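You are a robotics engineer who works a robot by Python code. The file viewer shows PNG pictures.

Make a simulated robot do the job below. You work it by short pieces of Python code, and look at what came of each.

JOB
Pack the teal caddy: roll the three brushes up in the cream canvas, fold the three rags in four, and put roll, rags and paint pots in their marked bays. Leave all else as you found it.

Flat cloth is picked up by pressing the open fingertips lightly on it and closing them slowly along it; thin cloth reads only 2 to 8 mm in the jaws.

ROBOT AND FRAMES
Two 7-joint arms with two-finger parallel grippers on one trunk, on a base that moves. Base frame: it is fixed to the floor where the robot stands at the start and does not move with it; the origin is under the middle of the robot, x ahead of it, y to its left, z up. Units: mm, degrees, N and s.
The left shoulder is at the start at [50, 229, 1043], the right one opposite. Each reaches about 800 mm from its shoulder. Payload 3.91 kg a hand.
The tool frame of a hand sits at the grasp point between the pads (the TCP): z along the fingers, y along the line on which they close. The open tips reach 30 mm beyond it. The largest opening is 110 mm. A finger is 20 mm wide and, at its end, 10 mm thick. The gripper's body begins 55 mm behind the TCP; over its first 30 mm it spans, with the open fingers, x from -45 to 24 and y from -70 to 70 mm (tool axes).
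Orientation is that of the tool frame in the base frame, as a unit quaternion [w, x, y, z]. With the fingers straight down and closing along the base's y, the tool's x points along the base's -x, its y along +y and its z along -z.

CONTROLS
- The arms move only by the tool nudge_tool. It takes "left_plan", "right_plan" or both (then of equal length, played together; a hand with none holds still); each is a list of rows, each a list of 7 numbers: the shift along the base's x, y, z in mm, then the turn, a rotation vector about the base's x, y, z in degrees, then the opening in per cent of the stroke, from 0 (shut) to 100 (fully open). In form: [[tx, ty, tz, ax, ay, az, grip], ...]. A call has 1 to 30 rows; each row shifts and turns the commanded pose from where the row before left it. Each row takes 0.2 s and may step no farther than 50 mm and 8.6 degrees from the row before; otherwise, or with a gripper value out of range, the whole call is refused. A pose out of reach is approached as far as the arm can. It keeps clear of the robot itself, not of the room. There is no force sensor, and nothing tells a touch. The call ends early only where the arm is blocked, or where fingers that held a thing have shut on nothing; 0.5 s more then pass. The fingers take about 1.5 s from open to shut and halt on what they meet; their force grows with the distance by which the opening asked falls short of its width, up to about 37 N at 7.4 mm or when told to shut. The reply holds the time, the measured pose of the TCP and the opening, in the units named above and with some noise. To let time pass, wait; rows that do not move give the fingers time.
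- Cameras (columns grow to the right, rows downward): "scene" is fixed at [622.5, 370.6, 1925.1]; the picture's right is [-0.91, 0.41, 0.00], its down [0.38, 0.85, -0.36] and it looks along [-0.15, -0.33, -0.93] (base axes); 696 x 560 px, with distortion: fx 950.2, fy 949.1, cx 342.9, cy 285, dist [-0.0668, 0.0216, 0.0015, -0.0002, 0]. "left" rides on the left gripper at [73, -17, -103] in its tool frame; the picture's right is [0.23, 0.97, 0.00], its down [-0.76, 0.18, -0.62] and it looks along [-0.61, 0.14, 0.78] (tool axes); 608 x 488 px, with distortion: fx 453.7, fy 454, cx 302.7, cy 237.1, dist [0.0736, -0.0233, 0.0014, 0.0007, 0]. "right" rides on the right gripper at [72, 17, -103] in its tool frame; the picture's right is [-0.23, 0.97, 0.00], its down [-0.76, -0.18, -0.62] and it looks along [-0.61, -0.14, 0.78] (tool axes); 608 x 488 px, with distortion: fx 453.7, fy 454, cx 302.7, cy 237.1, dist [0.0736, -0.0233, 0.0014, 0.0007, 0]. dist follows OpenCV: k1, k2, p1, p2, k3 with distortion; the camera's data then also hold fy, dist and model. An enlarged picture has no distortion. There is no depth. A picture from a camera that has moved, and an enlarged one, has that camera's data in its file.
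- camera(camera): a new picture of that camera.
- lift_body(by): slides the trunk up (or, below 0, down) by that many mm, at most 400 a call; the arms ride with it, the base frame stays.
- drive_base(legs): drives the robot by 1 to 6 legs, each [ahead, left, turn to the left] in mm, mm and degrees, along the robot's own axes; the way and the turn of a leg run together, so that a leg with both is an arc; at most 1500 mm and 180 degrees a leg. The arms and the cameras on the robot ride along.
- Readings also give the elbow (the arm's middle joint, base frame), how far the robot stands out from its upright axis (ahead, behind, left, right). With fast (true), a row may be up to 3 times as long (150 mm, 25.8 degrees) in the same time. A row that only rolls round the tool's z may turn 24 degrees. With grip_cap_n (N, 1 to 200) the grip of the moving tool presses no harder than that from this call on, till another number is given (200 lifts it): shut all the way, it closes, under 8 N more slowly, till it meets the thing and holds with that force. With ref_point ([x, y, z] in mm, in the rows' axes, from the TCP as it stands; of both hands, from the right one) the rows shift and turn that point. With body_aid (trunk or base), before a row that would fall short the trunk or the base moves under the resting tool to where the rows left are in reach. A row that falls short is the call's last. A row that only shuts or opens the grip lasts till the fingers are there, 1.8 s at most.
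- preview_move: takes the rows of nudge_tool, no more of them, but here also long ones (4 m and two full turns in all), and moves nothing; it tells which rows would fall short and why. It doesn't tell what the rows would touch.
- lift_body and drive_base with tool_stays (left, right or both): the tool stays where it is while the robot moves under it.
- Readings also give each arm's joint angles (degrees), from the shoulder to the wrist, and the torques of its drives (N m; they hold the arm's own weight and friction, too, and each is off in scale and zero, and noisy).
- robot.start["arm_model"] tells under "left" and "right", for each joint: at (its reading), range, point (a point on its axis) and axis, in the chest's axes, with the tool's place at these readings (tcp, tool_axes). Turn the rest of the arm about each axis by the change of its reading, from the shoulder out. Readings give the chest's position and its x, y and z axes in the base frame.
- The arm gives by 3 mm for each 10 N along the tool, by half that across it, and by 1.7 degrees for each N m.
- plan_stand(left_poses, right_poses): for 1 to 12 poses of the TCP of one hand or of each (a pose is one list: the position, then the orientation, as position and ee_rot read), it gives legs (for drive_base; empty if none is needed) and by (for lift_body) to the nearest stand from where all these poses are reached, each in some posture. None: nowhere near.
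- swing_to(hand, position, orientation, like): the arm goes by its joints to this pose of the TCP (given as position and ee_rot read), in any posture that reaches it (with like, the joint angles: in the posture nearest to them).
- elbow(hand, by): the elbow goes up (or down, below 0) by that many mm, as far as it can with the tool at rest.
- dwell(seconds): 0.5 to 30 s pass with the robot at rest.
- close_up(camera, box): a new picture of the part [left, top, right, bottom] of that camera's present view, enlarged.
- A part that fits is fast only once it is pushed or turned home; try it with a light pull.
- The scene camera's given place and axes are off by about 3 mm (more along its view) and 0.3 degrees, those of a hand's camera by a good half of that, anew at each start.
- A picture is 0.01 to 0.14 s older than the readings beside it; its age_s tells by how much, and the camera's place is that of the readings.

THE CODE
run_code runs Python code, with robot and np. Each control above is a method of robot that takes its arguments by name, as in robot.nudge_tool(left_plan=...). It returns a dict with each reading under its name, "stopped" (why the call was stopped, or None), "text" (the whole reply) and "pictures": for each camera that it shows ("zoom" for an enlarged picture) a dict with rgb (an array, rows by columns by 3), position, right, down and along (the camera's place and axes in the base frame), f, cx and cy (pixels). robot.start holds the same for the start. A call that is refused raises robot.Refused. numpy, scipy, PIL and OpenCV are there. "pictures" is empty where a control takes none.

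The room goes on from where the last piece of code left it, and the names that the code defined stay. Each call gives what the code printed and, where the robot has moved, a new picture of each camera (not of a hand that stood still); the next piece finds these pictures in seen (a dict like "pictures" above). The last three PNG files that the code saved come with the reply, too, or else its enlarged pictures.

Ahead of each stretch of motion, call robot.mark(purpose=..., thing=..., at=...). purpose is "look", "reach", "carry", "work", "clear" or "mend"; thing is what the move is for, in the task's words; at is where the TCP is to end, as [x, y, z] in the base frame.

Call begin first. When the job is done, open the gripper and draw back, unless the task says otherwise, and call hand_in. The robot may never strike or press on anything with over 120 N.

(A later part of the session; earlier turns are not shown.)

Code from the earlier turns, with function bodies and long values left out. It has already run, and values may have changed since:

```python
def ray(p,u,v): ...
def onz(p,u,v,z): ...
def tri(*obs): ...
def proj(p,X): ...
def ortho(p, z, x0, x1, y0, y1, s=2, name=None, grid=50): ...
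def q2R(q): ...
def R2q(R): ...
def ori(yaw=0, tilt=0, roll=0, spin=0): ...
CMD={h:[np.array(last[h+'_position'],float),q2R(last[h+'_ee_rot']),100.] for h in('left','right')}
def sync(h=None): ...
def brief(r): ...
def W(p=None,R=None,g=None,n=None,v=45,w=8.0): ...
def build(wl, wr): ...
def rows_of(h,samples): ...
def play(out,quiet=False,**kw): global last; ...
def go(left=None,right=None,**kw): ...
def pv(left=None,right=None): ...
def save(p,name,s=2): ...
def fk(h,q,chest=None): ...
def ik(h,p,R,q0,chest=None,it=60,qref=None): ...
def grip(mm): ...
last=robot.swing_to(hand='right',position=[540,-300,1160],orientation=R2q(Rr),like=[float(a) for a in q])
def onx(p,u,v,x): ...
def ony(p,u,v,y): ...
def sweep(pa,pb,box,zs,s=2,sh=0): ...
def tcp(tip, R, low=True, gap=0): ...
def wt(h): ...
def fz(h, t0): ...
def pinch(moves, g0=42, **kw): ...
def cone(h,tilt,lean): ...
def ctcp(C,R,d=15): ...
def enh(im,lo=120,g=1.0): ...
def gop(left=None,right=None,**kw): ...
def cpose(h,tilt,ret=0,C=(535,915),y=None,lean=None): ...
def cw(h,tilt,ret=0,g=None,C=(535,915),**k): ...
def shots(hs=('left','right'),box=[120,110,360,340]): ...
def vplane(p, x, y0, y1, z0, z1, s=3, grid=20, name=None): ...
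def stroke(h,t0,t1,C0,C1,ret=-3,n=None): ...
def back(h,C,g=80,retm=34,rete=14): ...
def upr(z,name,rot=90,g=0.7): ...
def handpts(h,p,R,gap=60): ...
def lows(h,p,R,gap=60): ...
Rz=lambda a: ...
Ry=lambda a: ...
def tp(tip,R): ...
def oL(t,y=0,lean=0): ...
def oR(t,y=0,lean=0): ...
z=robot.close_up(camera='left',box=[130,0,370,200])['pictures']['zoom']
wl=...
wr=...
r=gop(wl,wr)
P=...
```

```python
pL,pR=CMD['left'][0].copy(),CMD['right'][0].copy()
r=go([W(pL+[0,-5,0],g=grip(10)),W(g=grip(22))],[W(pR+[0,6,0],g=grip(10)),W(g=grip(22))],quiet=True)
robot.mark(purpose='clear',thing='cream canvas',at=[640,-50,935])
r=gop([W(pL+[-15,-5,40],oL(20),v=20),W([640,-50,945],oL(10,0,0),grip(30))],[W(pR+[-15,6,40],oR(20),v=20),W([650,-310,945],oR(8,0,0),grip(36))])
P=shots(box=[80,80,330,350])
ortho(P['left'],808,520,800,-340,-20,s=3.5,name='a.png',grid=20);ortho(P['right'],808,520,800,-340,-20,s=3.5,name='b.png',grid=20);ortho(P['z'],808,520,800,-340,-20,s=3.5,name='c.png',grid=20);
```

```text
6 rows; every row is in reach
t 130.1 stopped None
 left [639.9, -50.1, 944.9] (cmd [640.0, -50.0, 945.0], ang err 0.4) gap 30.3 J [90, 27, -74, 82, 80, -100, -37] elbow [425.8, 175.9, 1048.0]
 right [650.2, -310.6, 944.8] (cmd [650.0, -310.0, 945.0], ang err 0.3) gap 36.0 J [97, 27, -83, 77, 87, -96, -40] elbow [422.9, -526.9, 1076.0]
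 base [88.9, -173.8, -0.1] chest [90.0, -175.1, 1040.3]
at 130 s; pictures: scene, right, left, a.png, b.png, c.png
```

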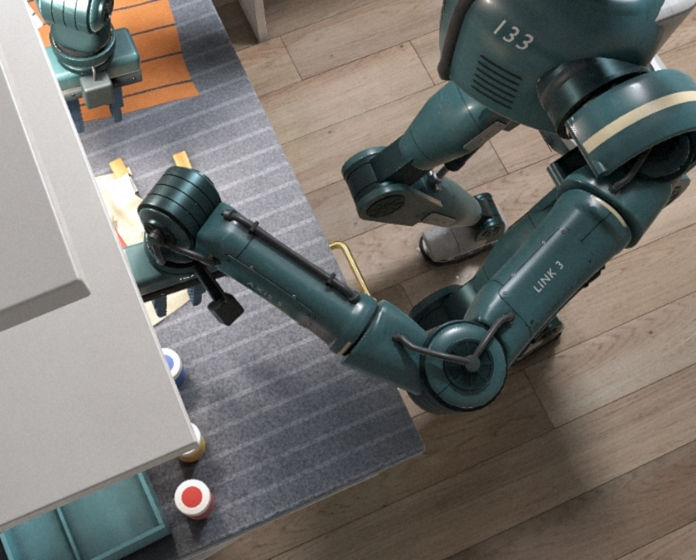

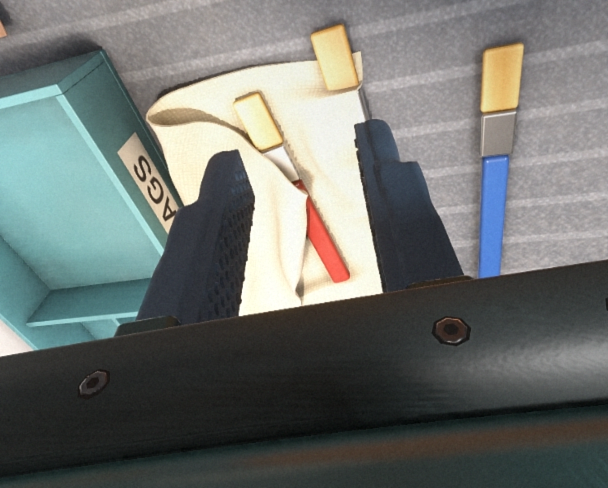

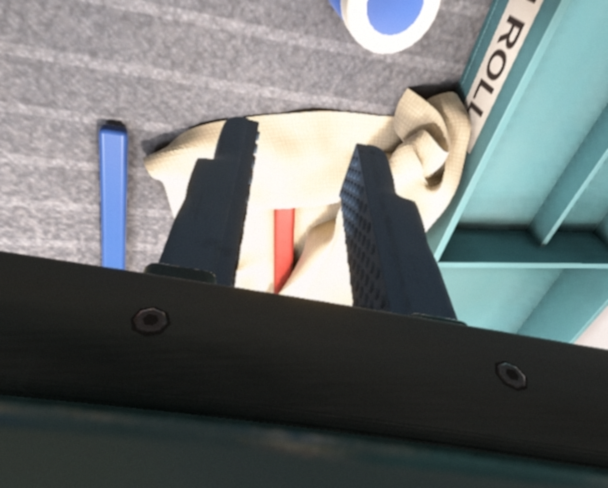

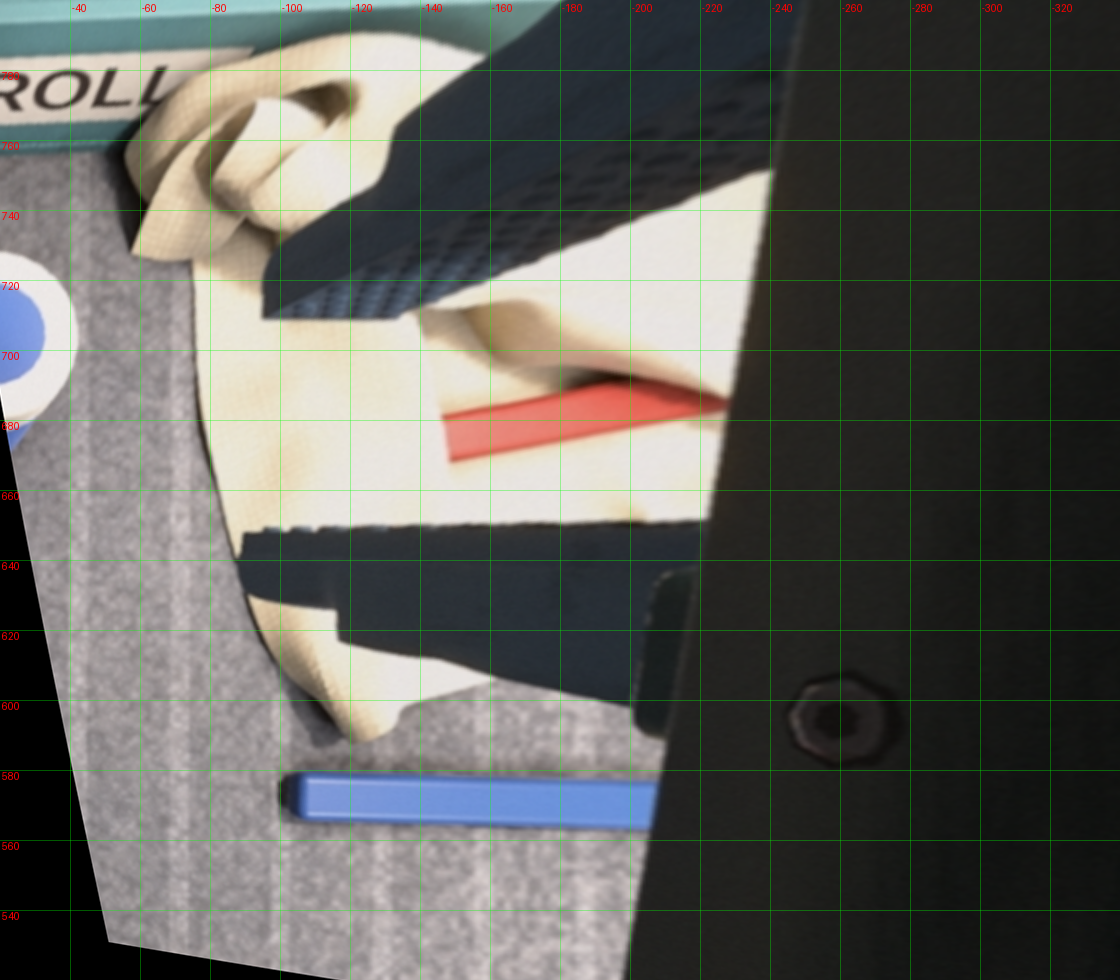

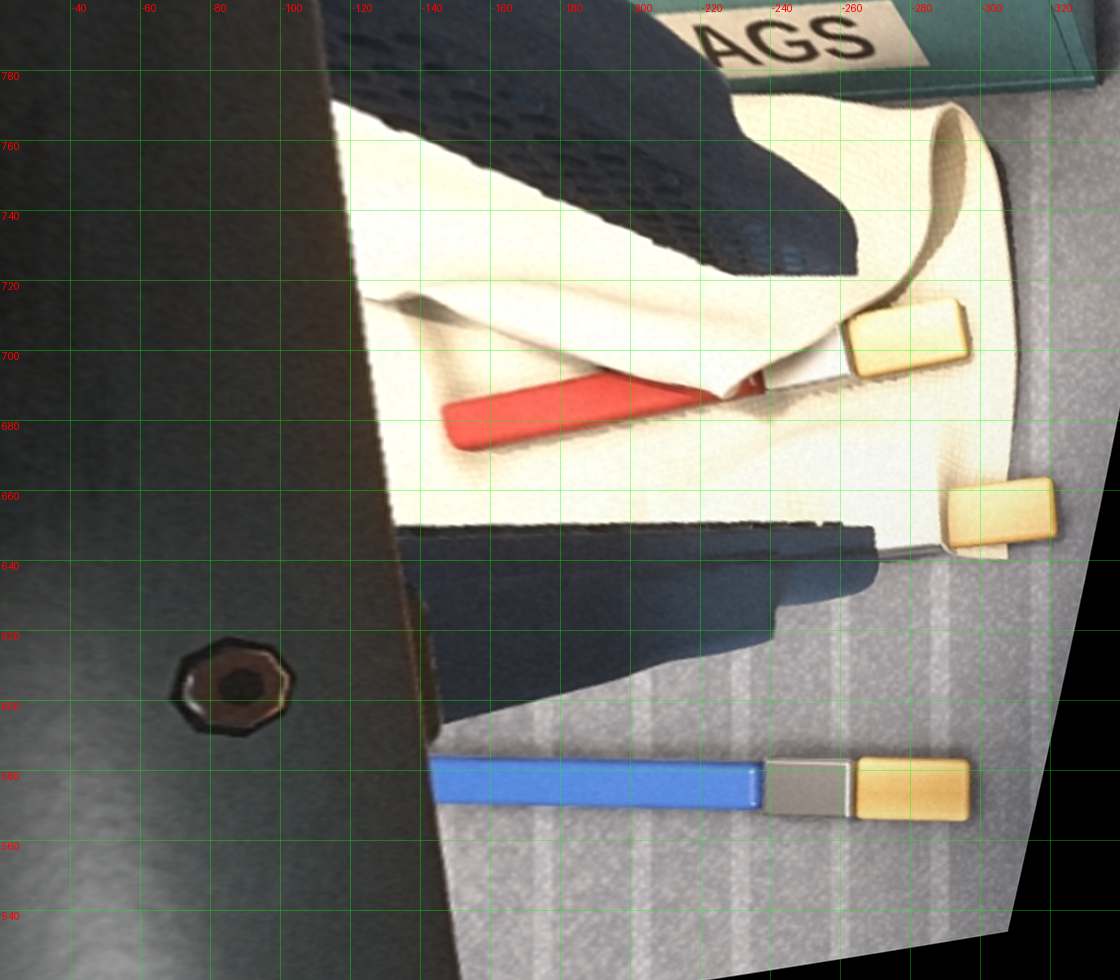

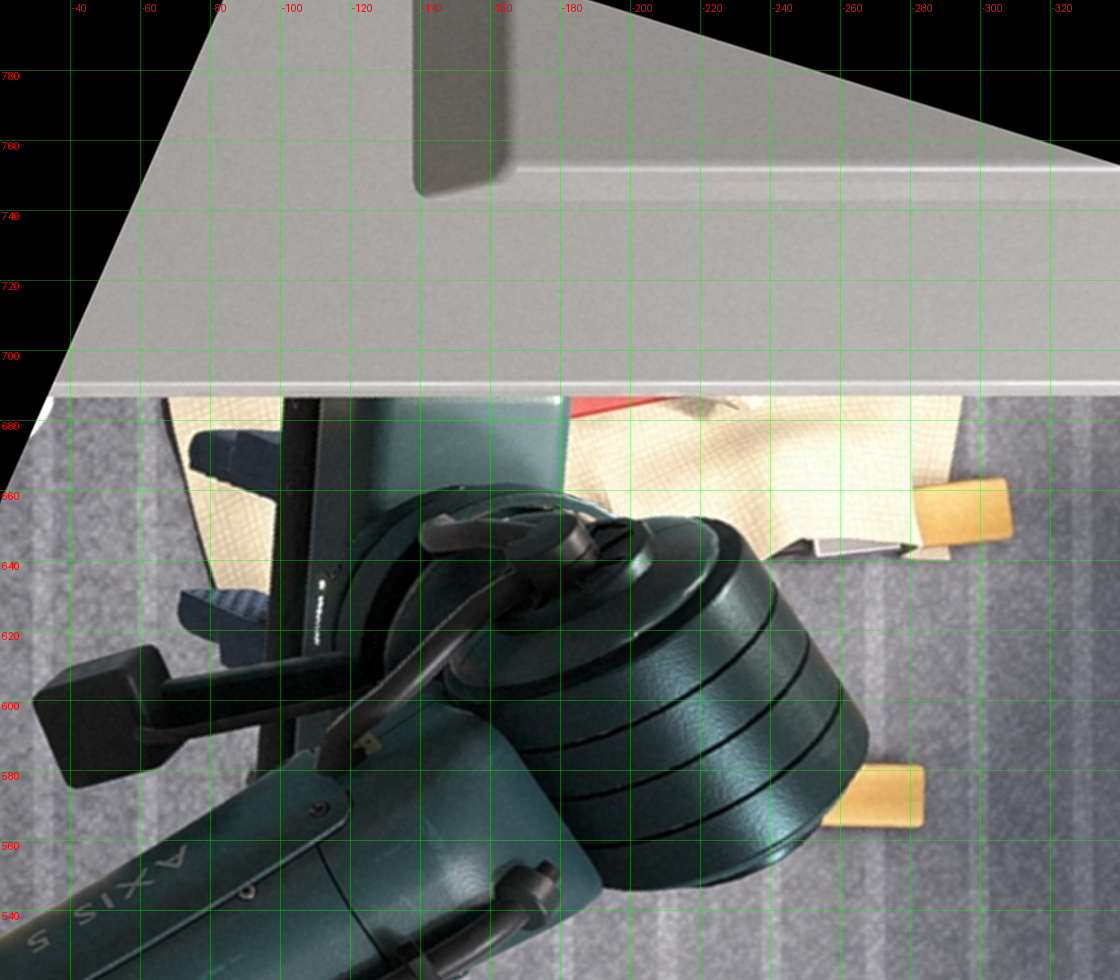

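```python
Rr=oR(0,11.5)
robot.mark(purpose='mend',thing='red brush',at=[704,-287,833])
r=gop([W([652,-95,870],oL(0,0),0),W([652,-96,836],v=14),W([652,-96,829.5],v=4)],[W([700,-290,870],Rr,grip(27)),W([704,-287,838],v=14),W([704,-287,833],v=4)],grip_cap_n=200)
P=shots(box=None);print(wt('left'))
```

```text
8 rows; every row is in reach
t 131.9 stopped None
 left [652.5, -96.0, 833.2] (cmd [652.0, -96.0, 829.5], ang err 0.3) gap 0.0 J [81, 15, -78, 66, 78, -95, -41] elbow [440.9, 117.0, 1000.0]
 right [703.4, -287.4, 832.7] (cmd [704.0, -287.0, 833.0], ang err 0.3) gap 27.2 J [86, 11, -86, 46, 85, -89, -66] elbow [447.1, -444.0, 1026.0]
 base [88.9, -173.8, -0.1] chest [89.0, -175.3, 1044.6]
[13.66 -0.39  2.34 -0.44  0.09  0.3  -0.06]
at 132 s; pictures: scene, right, left, a.png, b.png
```

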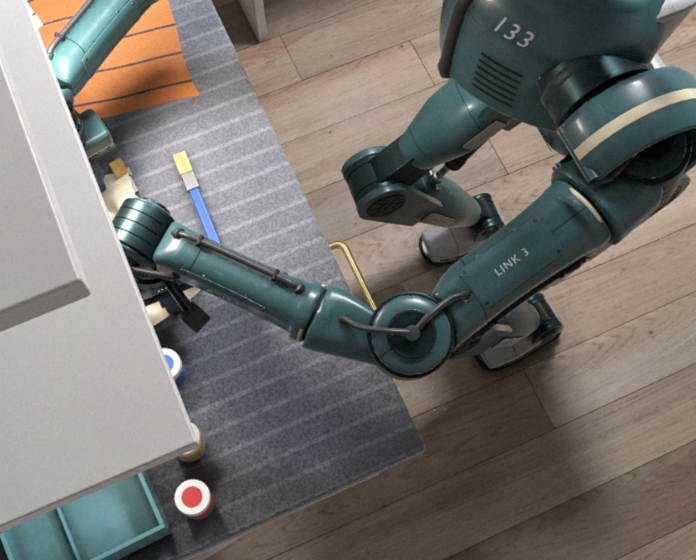

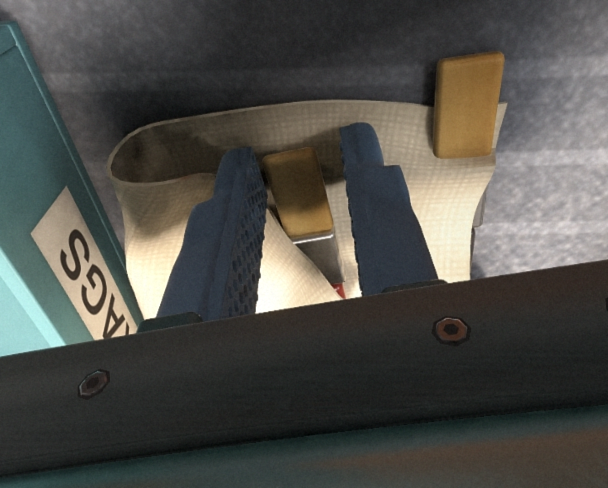

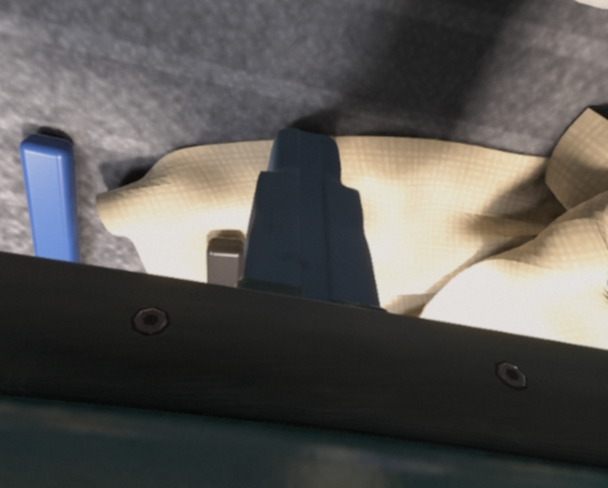

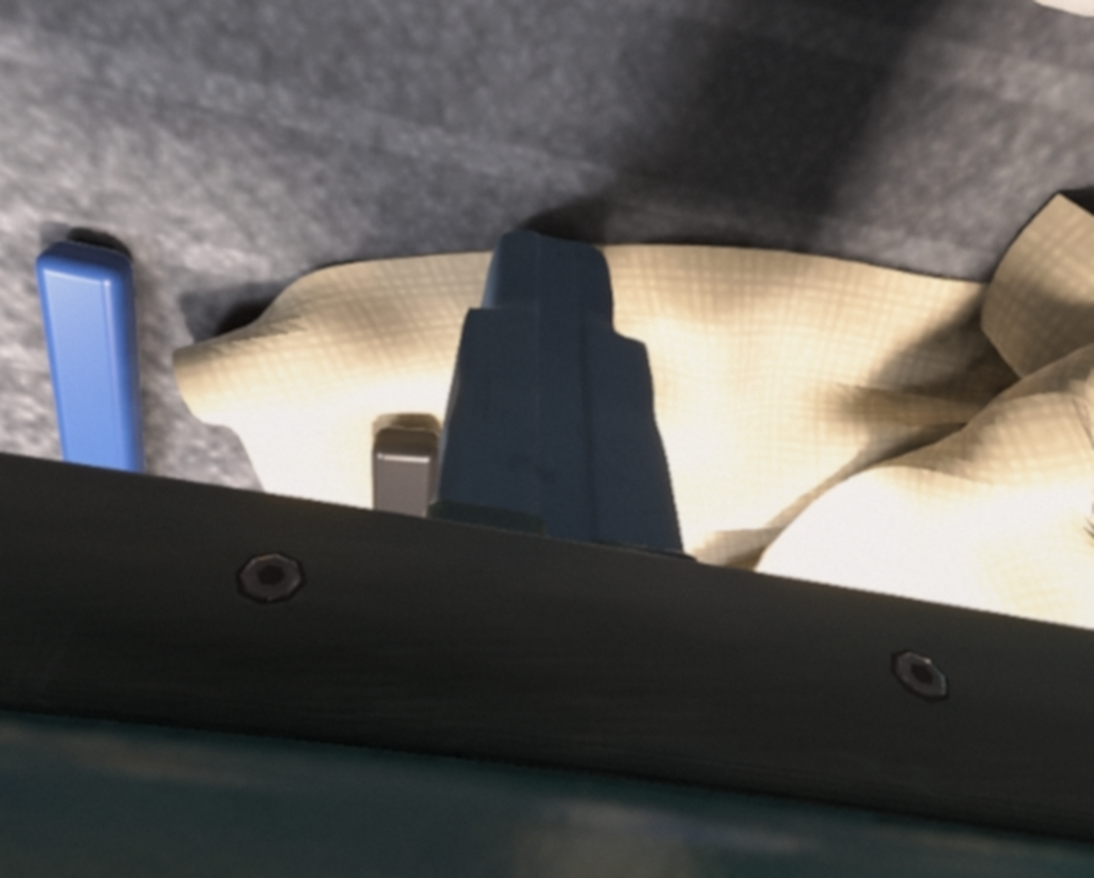

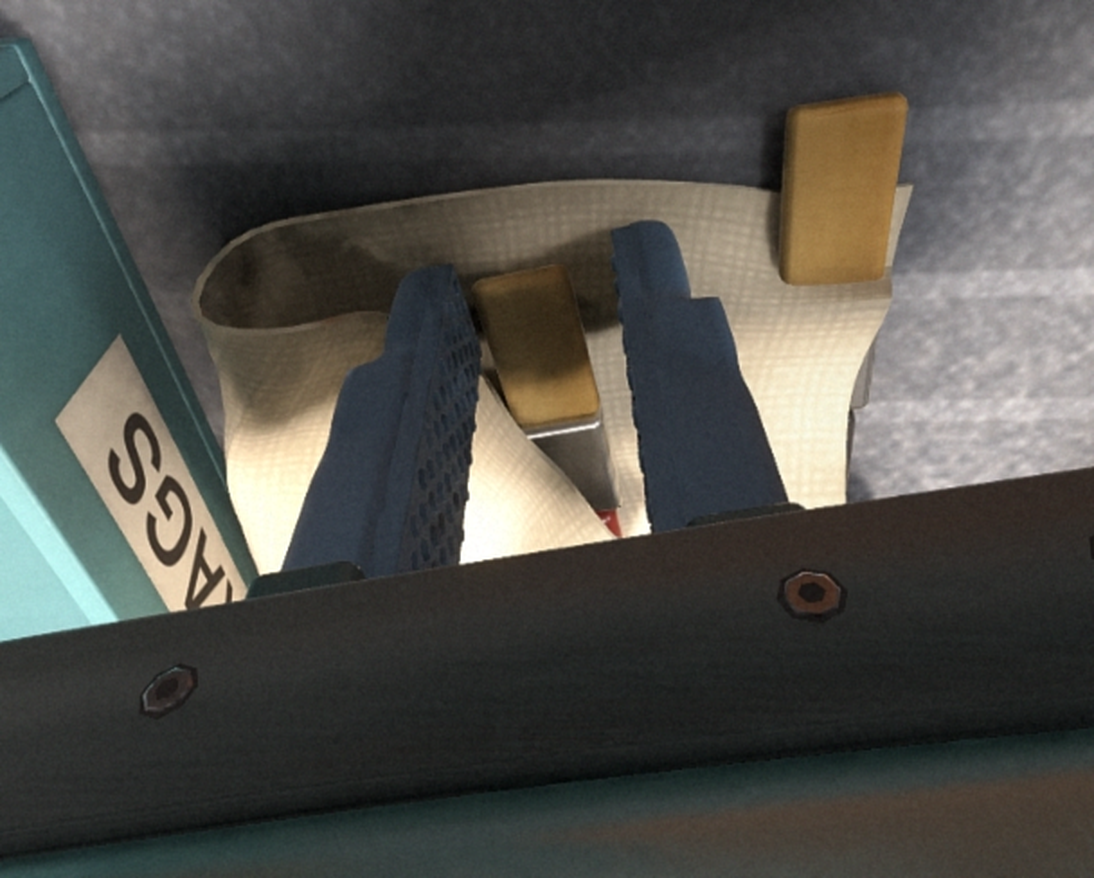

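```python
r=go(right=[W(CMD['right'][0]+[1,0,-1]),W(g=0)],grip_cap_n=30,quiet=True);print(last['right_finger_gap'])
p0=CMD['right'][0].copy()
r=gop(right=[W(p0+[3,-15,3],v=6),W(p0+[13,-68,6],v=9)])
P=shots(box=None)
```

```text
17.0
10 rows; every row is in reach
t 135.5 stopped None
 left [652.5, -96.0, 833.2] (cmd [652.0, -96.0, 829.5], ang err 0.2) gap 0.0 J [81, 15, -78, 66, 78, -95, -41] elbow [441.1, 116.1, 999.9]
 right [717.5, -355.2, 838.1] (cmd [718.0, -355.0, 838.0], ang err 0.2) gap 17.0 J [86, 17, -85, 44, 85, -90, -74] elbow [440.9, -475.0, 1026.8]
 base [88.9, -173.8, -0.1] chest [89.1, -175.3, 1044.4]
at 135 s; pictures: scene, right, a.png, b.png
```

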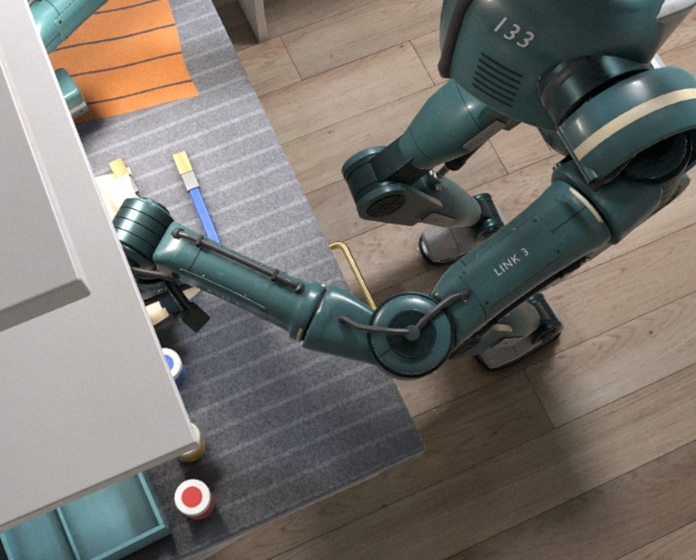

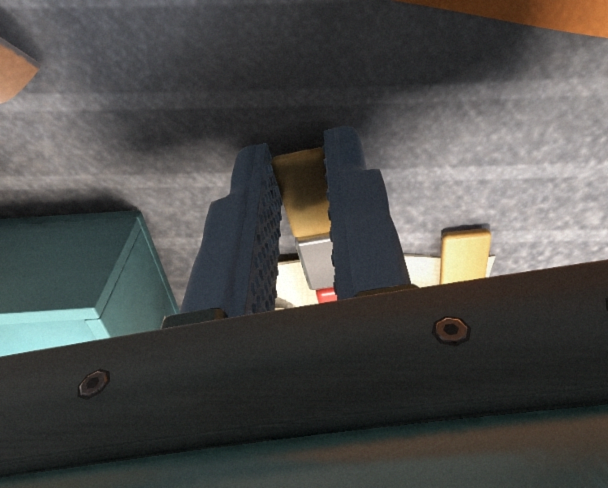

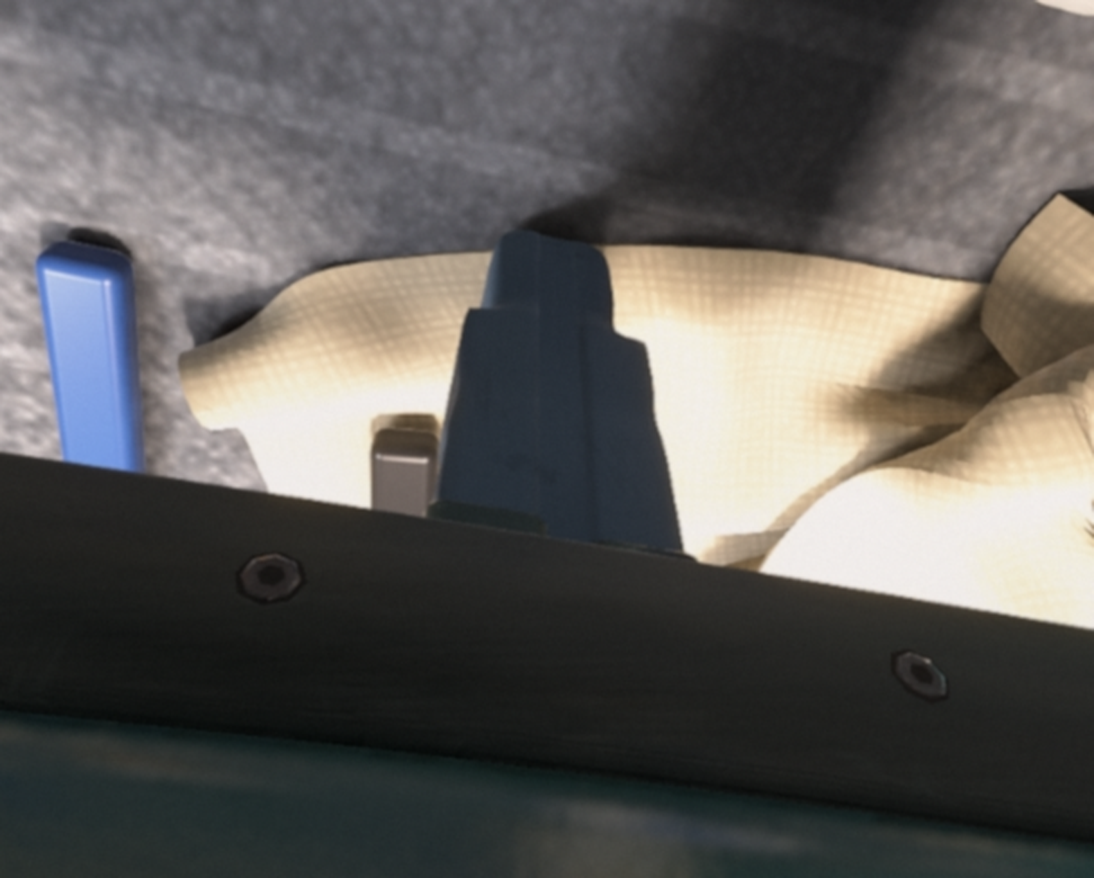

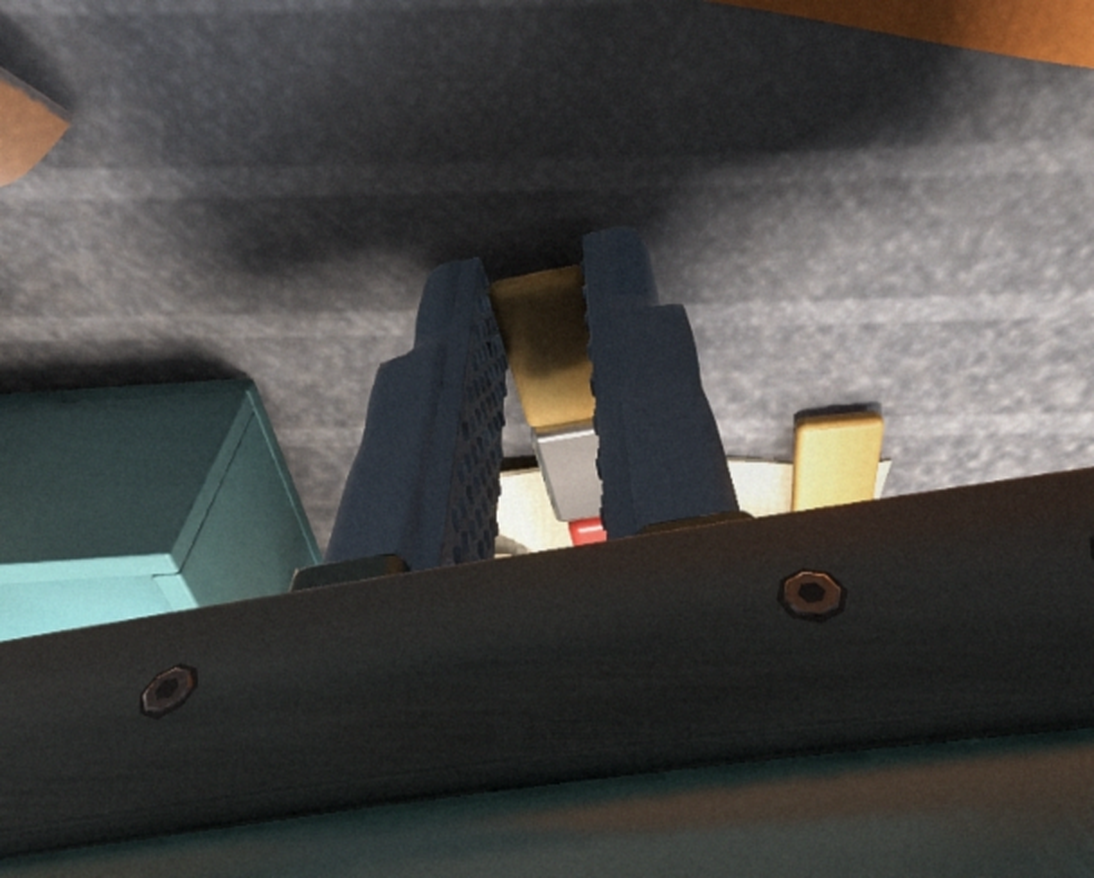

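```python
robot.mark(purpose='mend',thing='red brush',at=[560,-545,832])
r=gop(right=[W([715,-420,850],oR(0,10),v=25),W([680,-480,860],oR(0,5),v=35),W([570,-540,858],oR(0,0),v=40),W([560,-545,833],v=13)],quiet=True)
if r:
    brief(r);Zs=robot.close_up(camera='scene',box=[40,0,280,200])['pictures']['zoom'];save(Zs,'a.png',1.4)
    save(robot.camera(camera='right')['pictures']['right'],'b.png',1.5)
```

```text
13 rows; every row is in reach
t 138.7 stopped None
 left [652.5, -96.1, 833.2] (cmd [652.0, -96.0, 829.5], ang err 0.2) gap 0.0 J [81, 15, -78, 66, 78, -95, -41] elbow [441.0, 115.9, 999.0]
 right [559.6, -546.1, 832.6] (cmd [560.0, -545.0, 833.0], ang err 0.4) gap 17.0 J [84, 65, -86, 94, 88, -89, -61] elbow [289.1, -675.9, 1029.0]
 base [88.9, -173.8, -0.1] chest [89.2, -175.2, 1042.7]
at 139 s; pictures: scene, right, a.png, b.png
```

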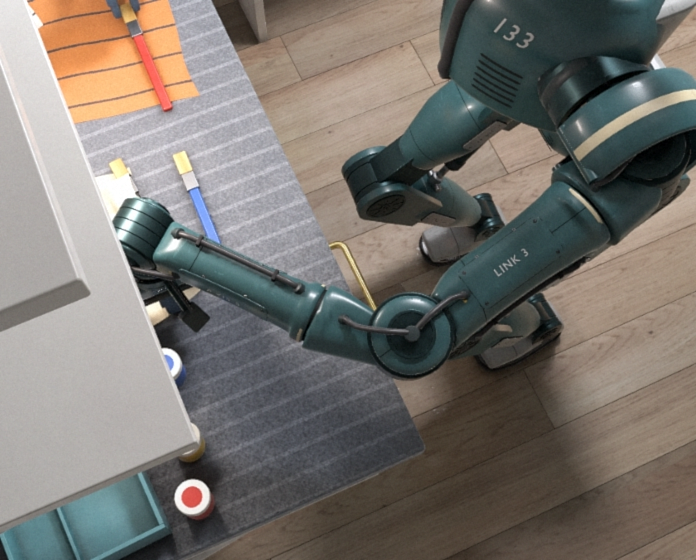

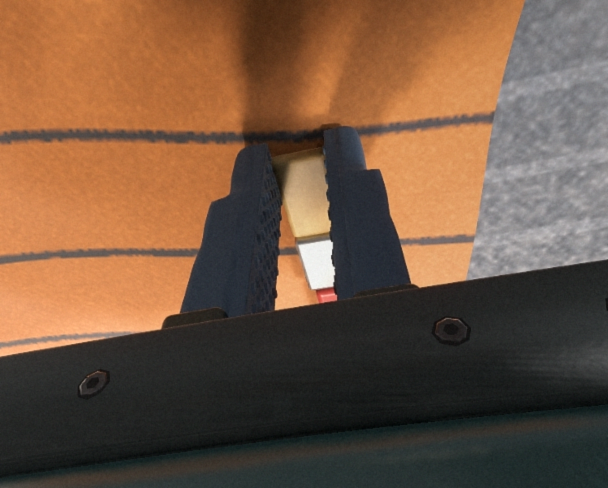

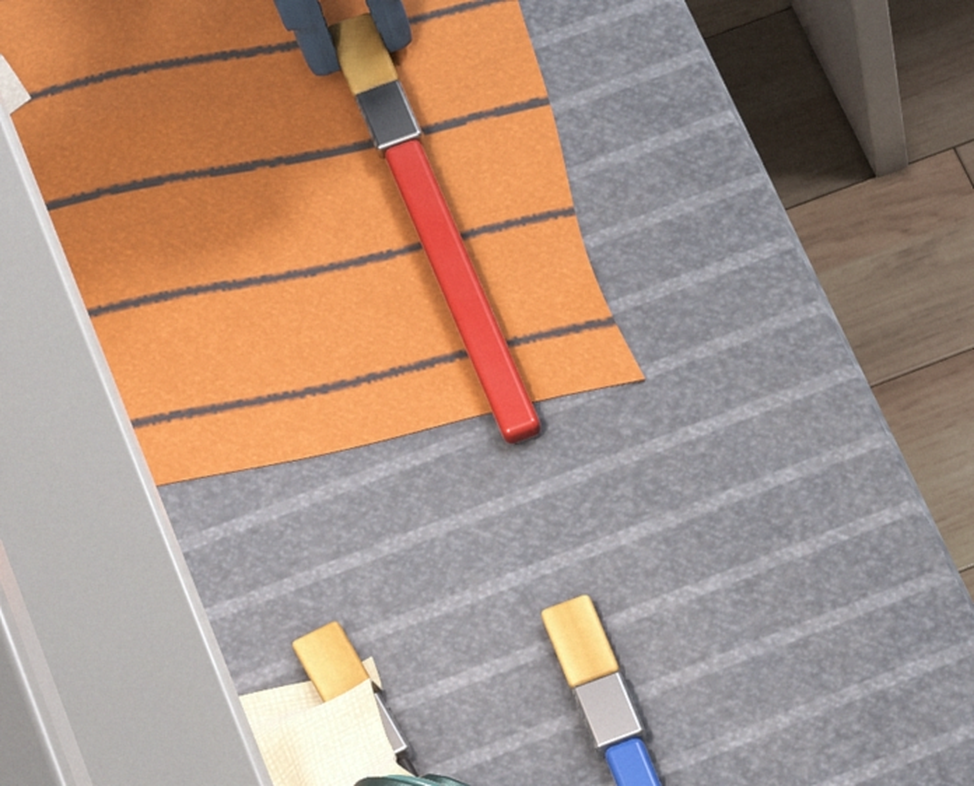

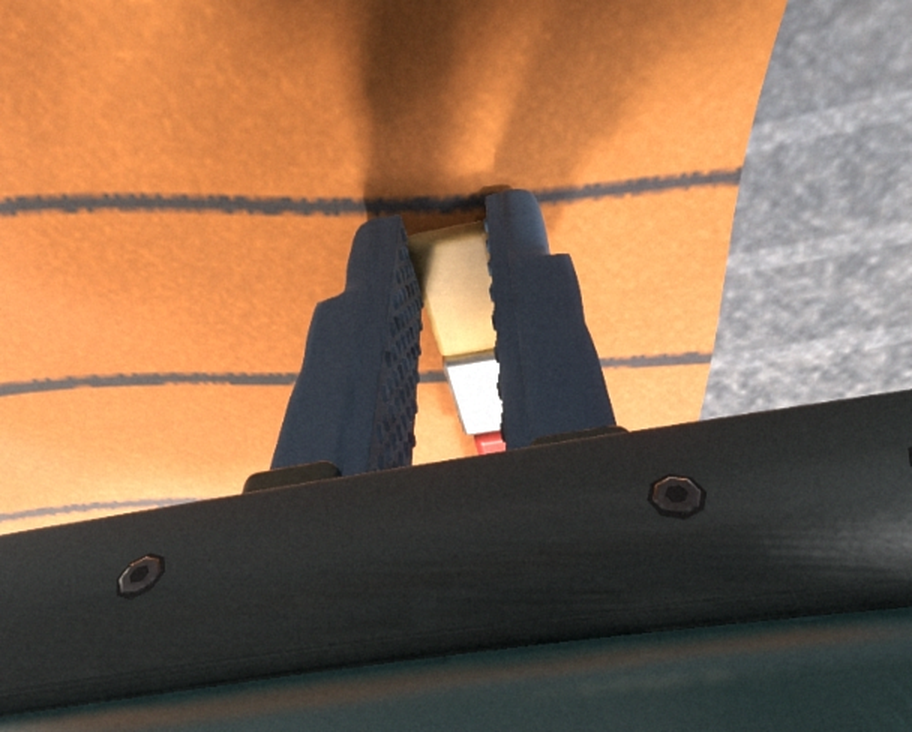

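```python
print(onz(P['left'],225,255,812))
r=go(right=[W(g=grip(30))],quiet=True)
robot.mark(purpose='mend',thing='black brush',at=[654,-313,832])
Rr=oR(0,6)
r=gop(right=[W([565,-535,862],v=30),W([645,-335,868],Rr,grip(32)),W([654,-314,850],v=25),W([654,-313,832],v=9)],quiet=True)
save(robot.camera(camera='right')['pictures']['right'],'c.png',1.5)
r=go(right=[W(g=0)],quiet=True);print(last['right_finger_gap'])
p0=CMD['right'][0].copy()
r=gop(right=[W(p0+[1.5,-15,2],v=6),W(p0+[9,-90,4],v=10)])
P=shots(box=None)
```

```text
[ 632.58953585 -135.02586852  812.        ]
12 rows; every row is in reach
17.0
11 rows; every row is in reach
t 146.5 stopped None
 left [652.6, -97.5, 831.9] (cmd [652.0, -96.0, 829.5], ang err 0.3) gap 0.0 J [81, 15, -78, 66, 78, -95, -41] elbow [441.0, 115.9, 999.0]
 right [663.2, -402.8, 834.7] (cmd [663.0, -403.0, 836.0], ang err 0.3) gap 17.0 J [86, 34, -87, 70, 87, -90, -61] elbow [406.9, -561.0, 1027.7]
 base [88.9, -173.8, -0.1] chest [89.3, -175.5, 1043.4]
at 147 s; pictures: scene, right, c.png, a.png, b.png
```

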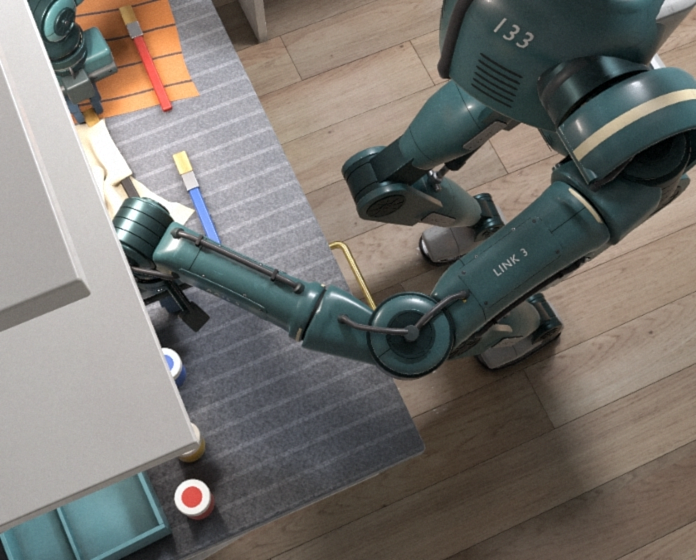

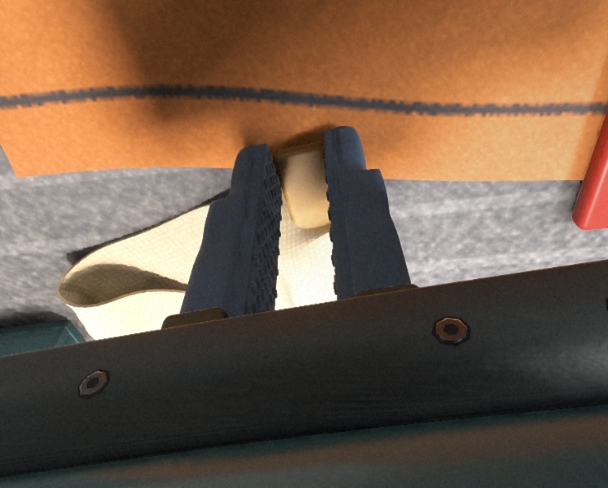

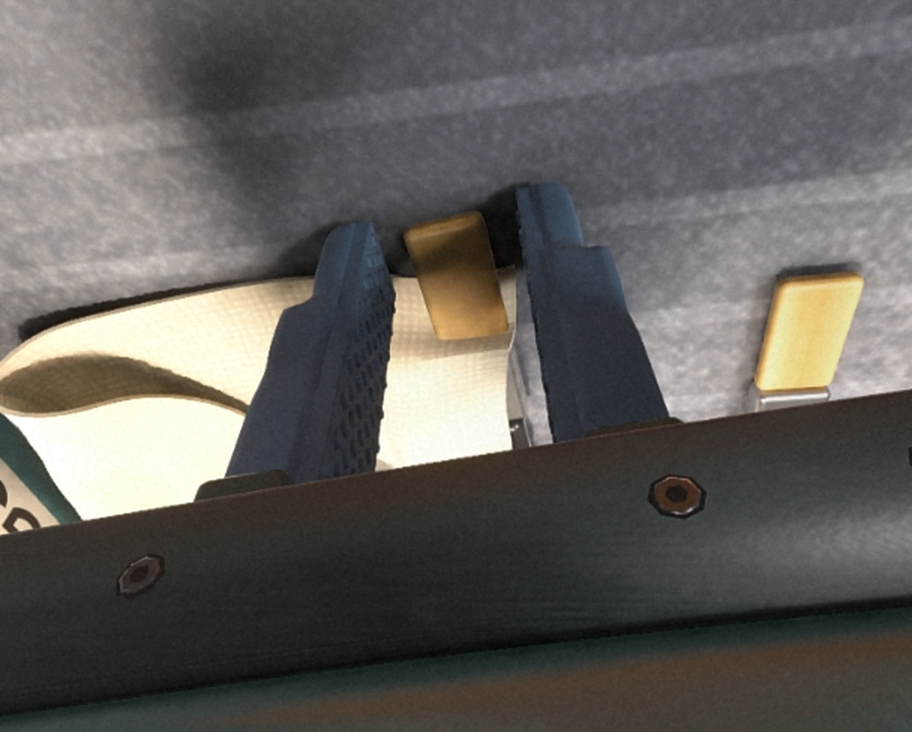

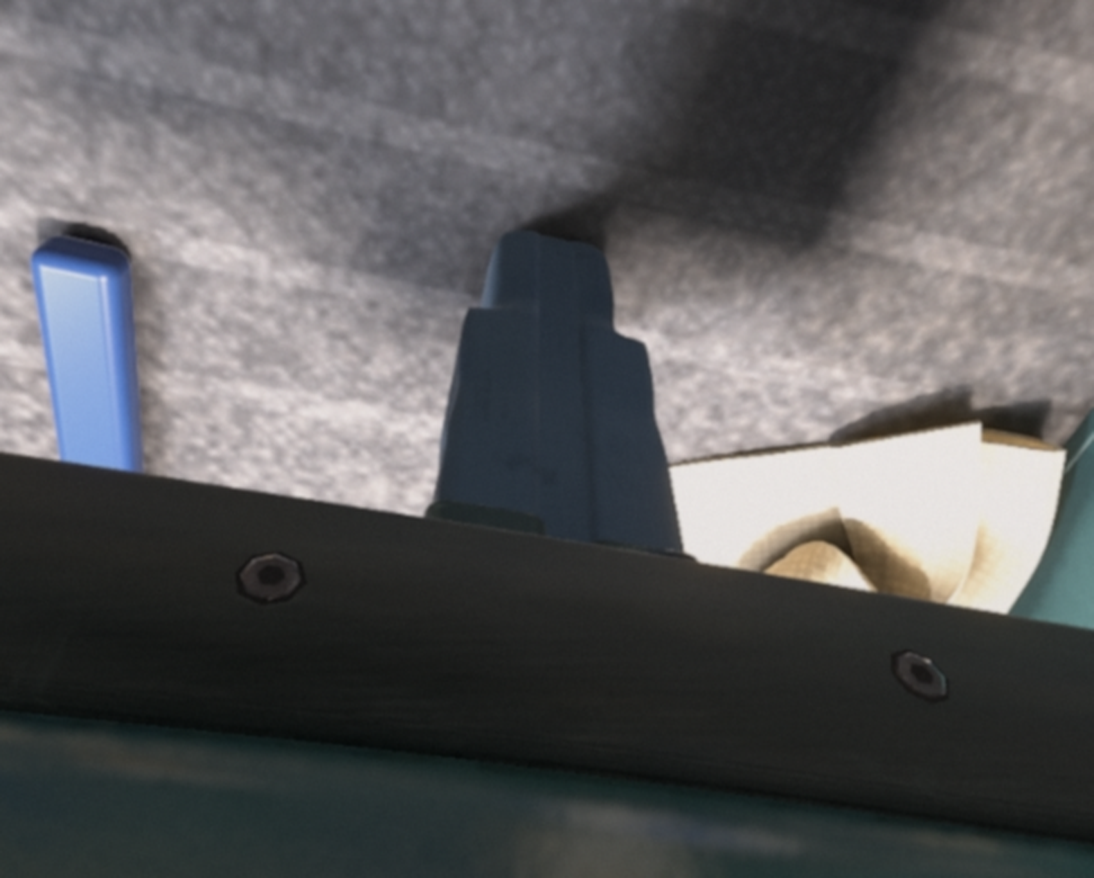

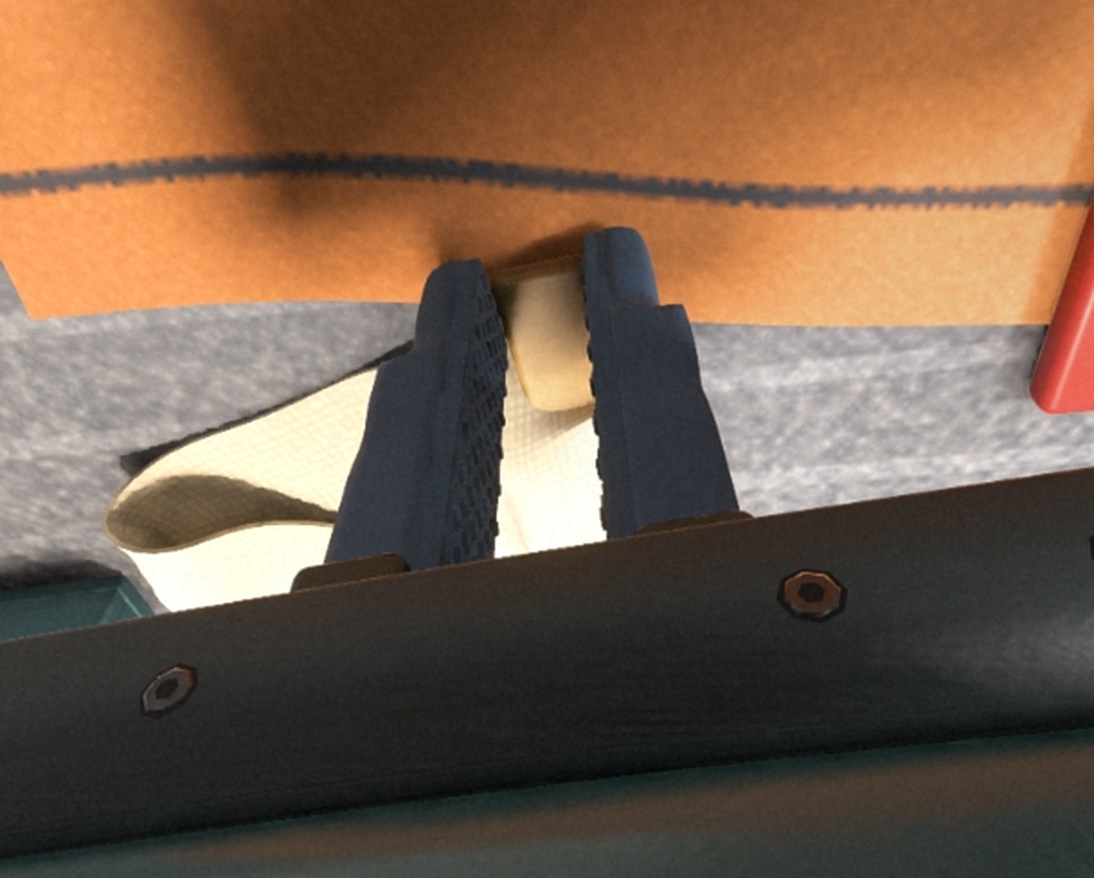

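```python
z=robot.close_up(camera='scene',box=[50,70,210,260])['pictures']['zoom'];save(z,'a.png',1.7)
ortho(z,808,540,700,-430,-150,s=4,name='b.png',grid=20)
z=robot.close_up(camera='right',box=[220,110,400,310])['pictures']['zoom'];upr(z,'c.png',0,0.8)
```

```text
at 147 s; pictures: a.png, b.png, c.png
```

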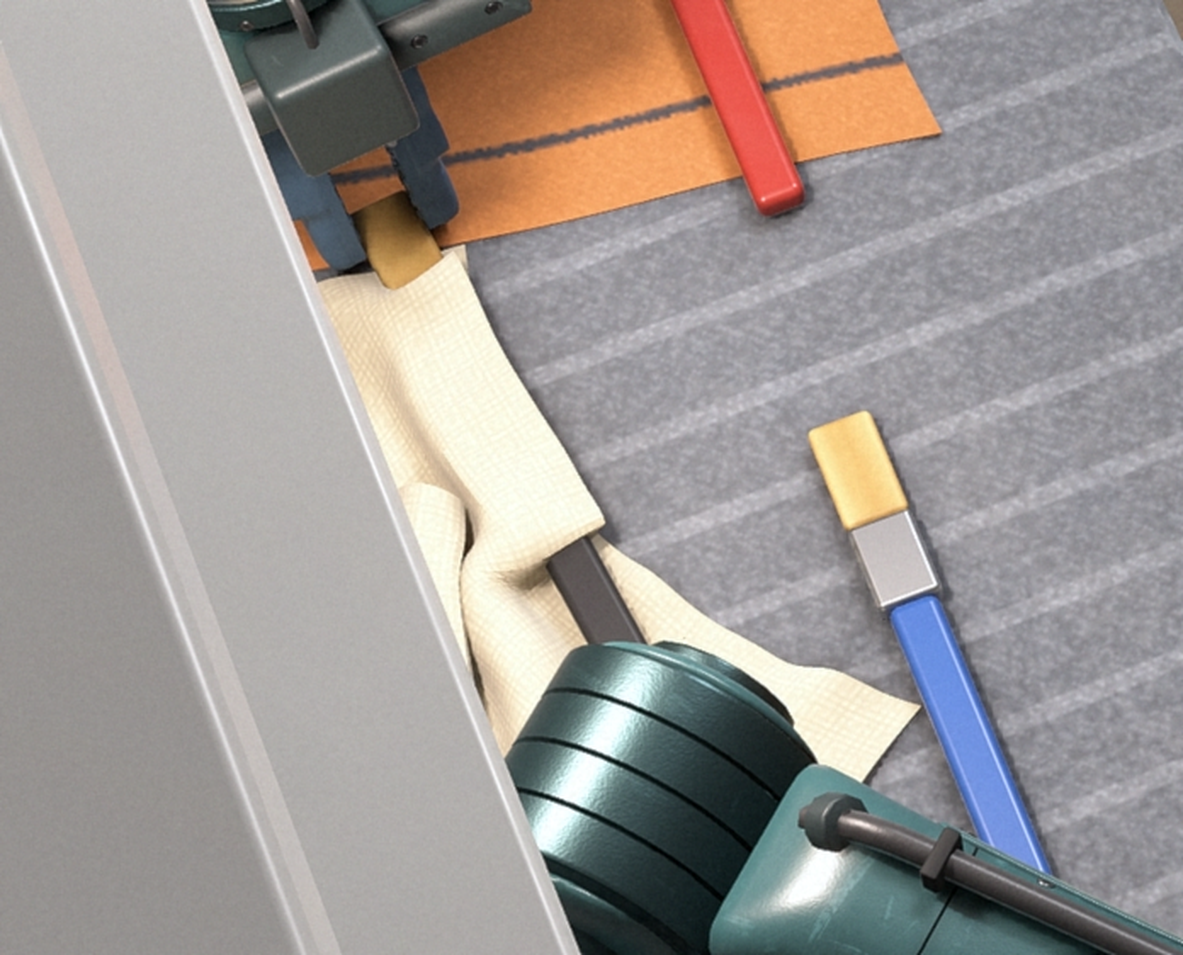

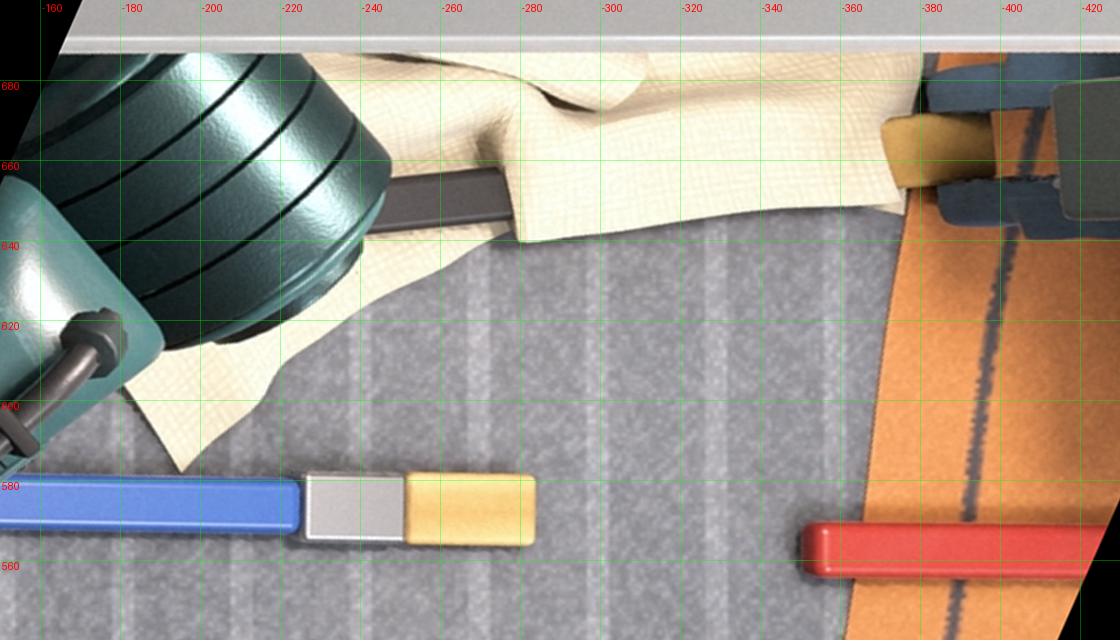

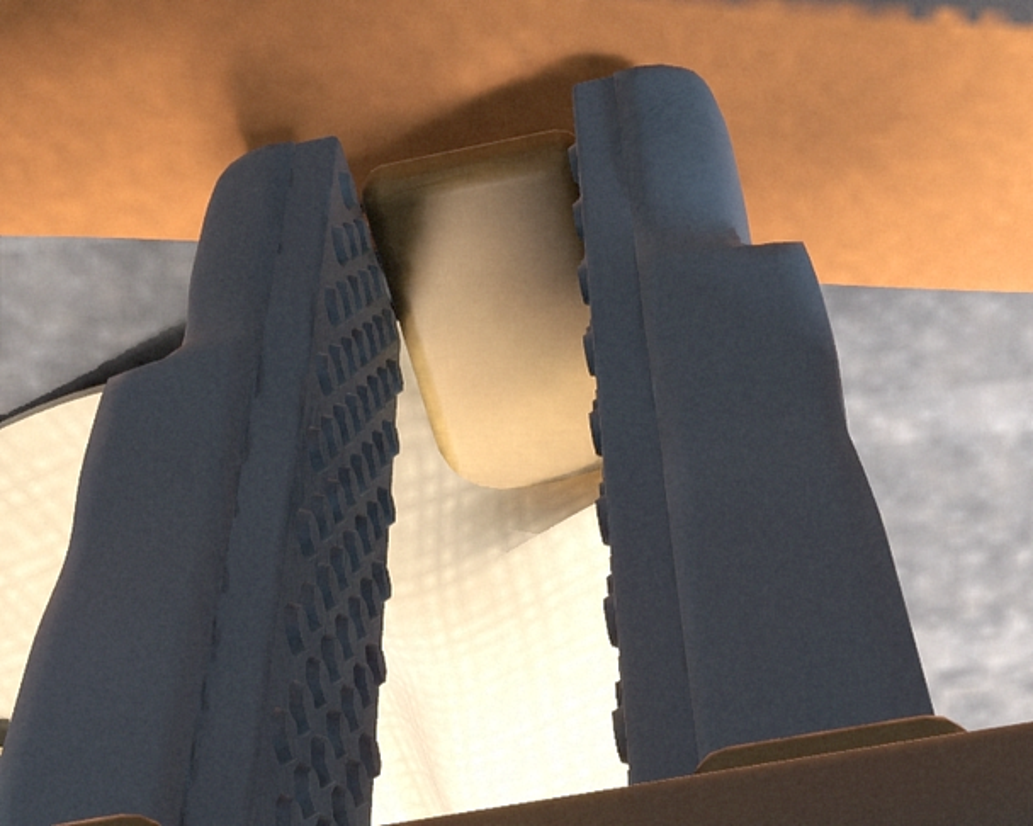

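```python
r=go(right=[W(CMD['right'][0]+[0,0,-3]),W(g=grip(28))],quiet=True)
RLh=oL(0,6,12);pl=tcp([647,-254,805],RLh)
robot.mark(purpose='mend',thing='black brush',at=pl.round().tolist())
wl=[W([652,-105,860],g=grip(12),v=30),W(pl+[0,15,28],RLh,grip(26),v=40),W(pl+[0,0,10],v=14),W(pl,v=5)]
wr=[W([665,-403,858],v=25),W([688,-380,852],oR(0,6,5),0,n=3),W([688,-381,838],v=8),W([688,-381,829.5],v=4)]
r=gop(wl,wr)
P=shots(box=None)
```

```text
11 rows; every row is in reach
t 149.9 stopped None
 left [646.6, -248.0, 836.8] (cmd [646.3, -247.8, 836.4], ang err 0.1) gap 26.2 J [80, -4, -74, 51, 78, -86, -32] elbow [443.8, 15.1, 995.0]
 right [689.3, -380.2, 832.1] (cmd [688.0, -381.0, 829.5], ang err 0.4) gap 0.0 J [85, 28, -84, 59, 89, -88, -66] elbow [420.9, -532.0, 1020.0]
 base [88.9, -173.8, -0.1] chest [89.4, -175.2, 1043.7]
at 150 s; pictures: scene, right, left, a.png, b.png
```

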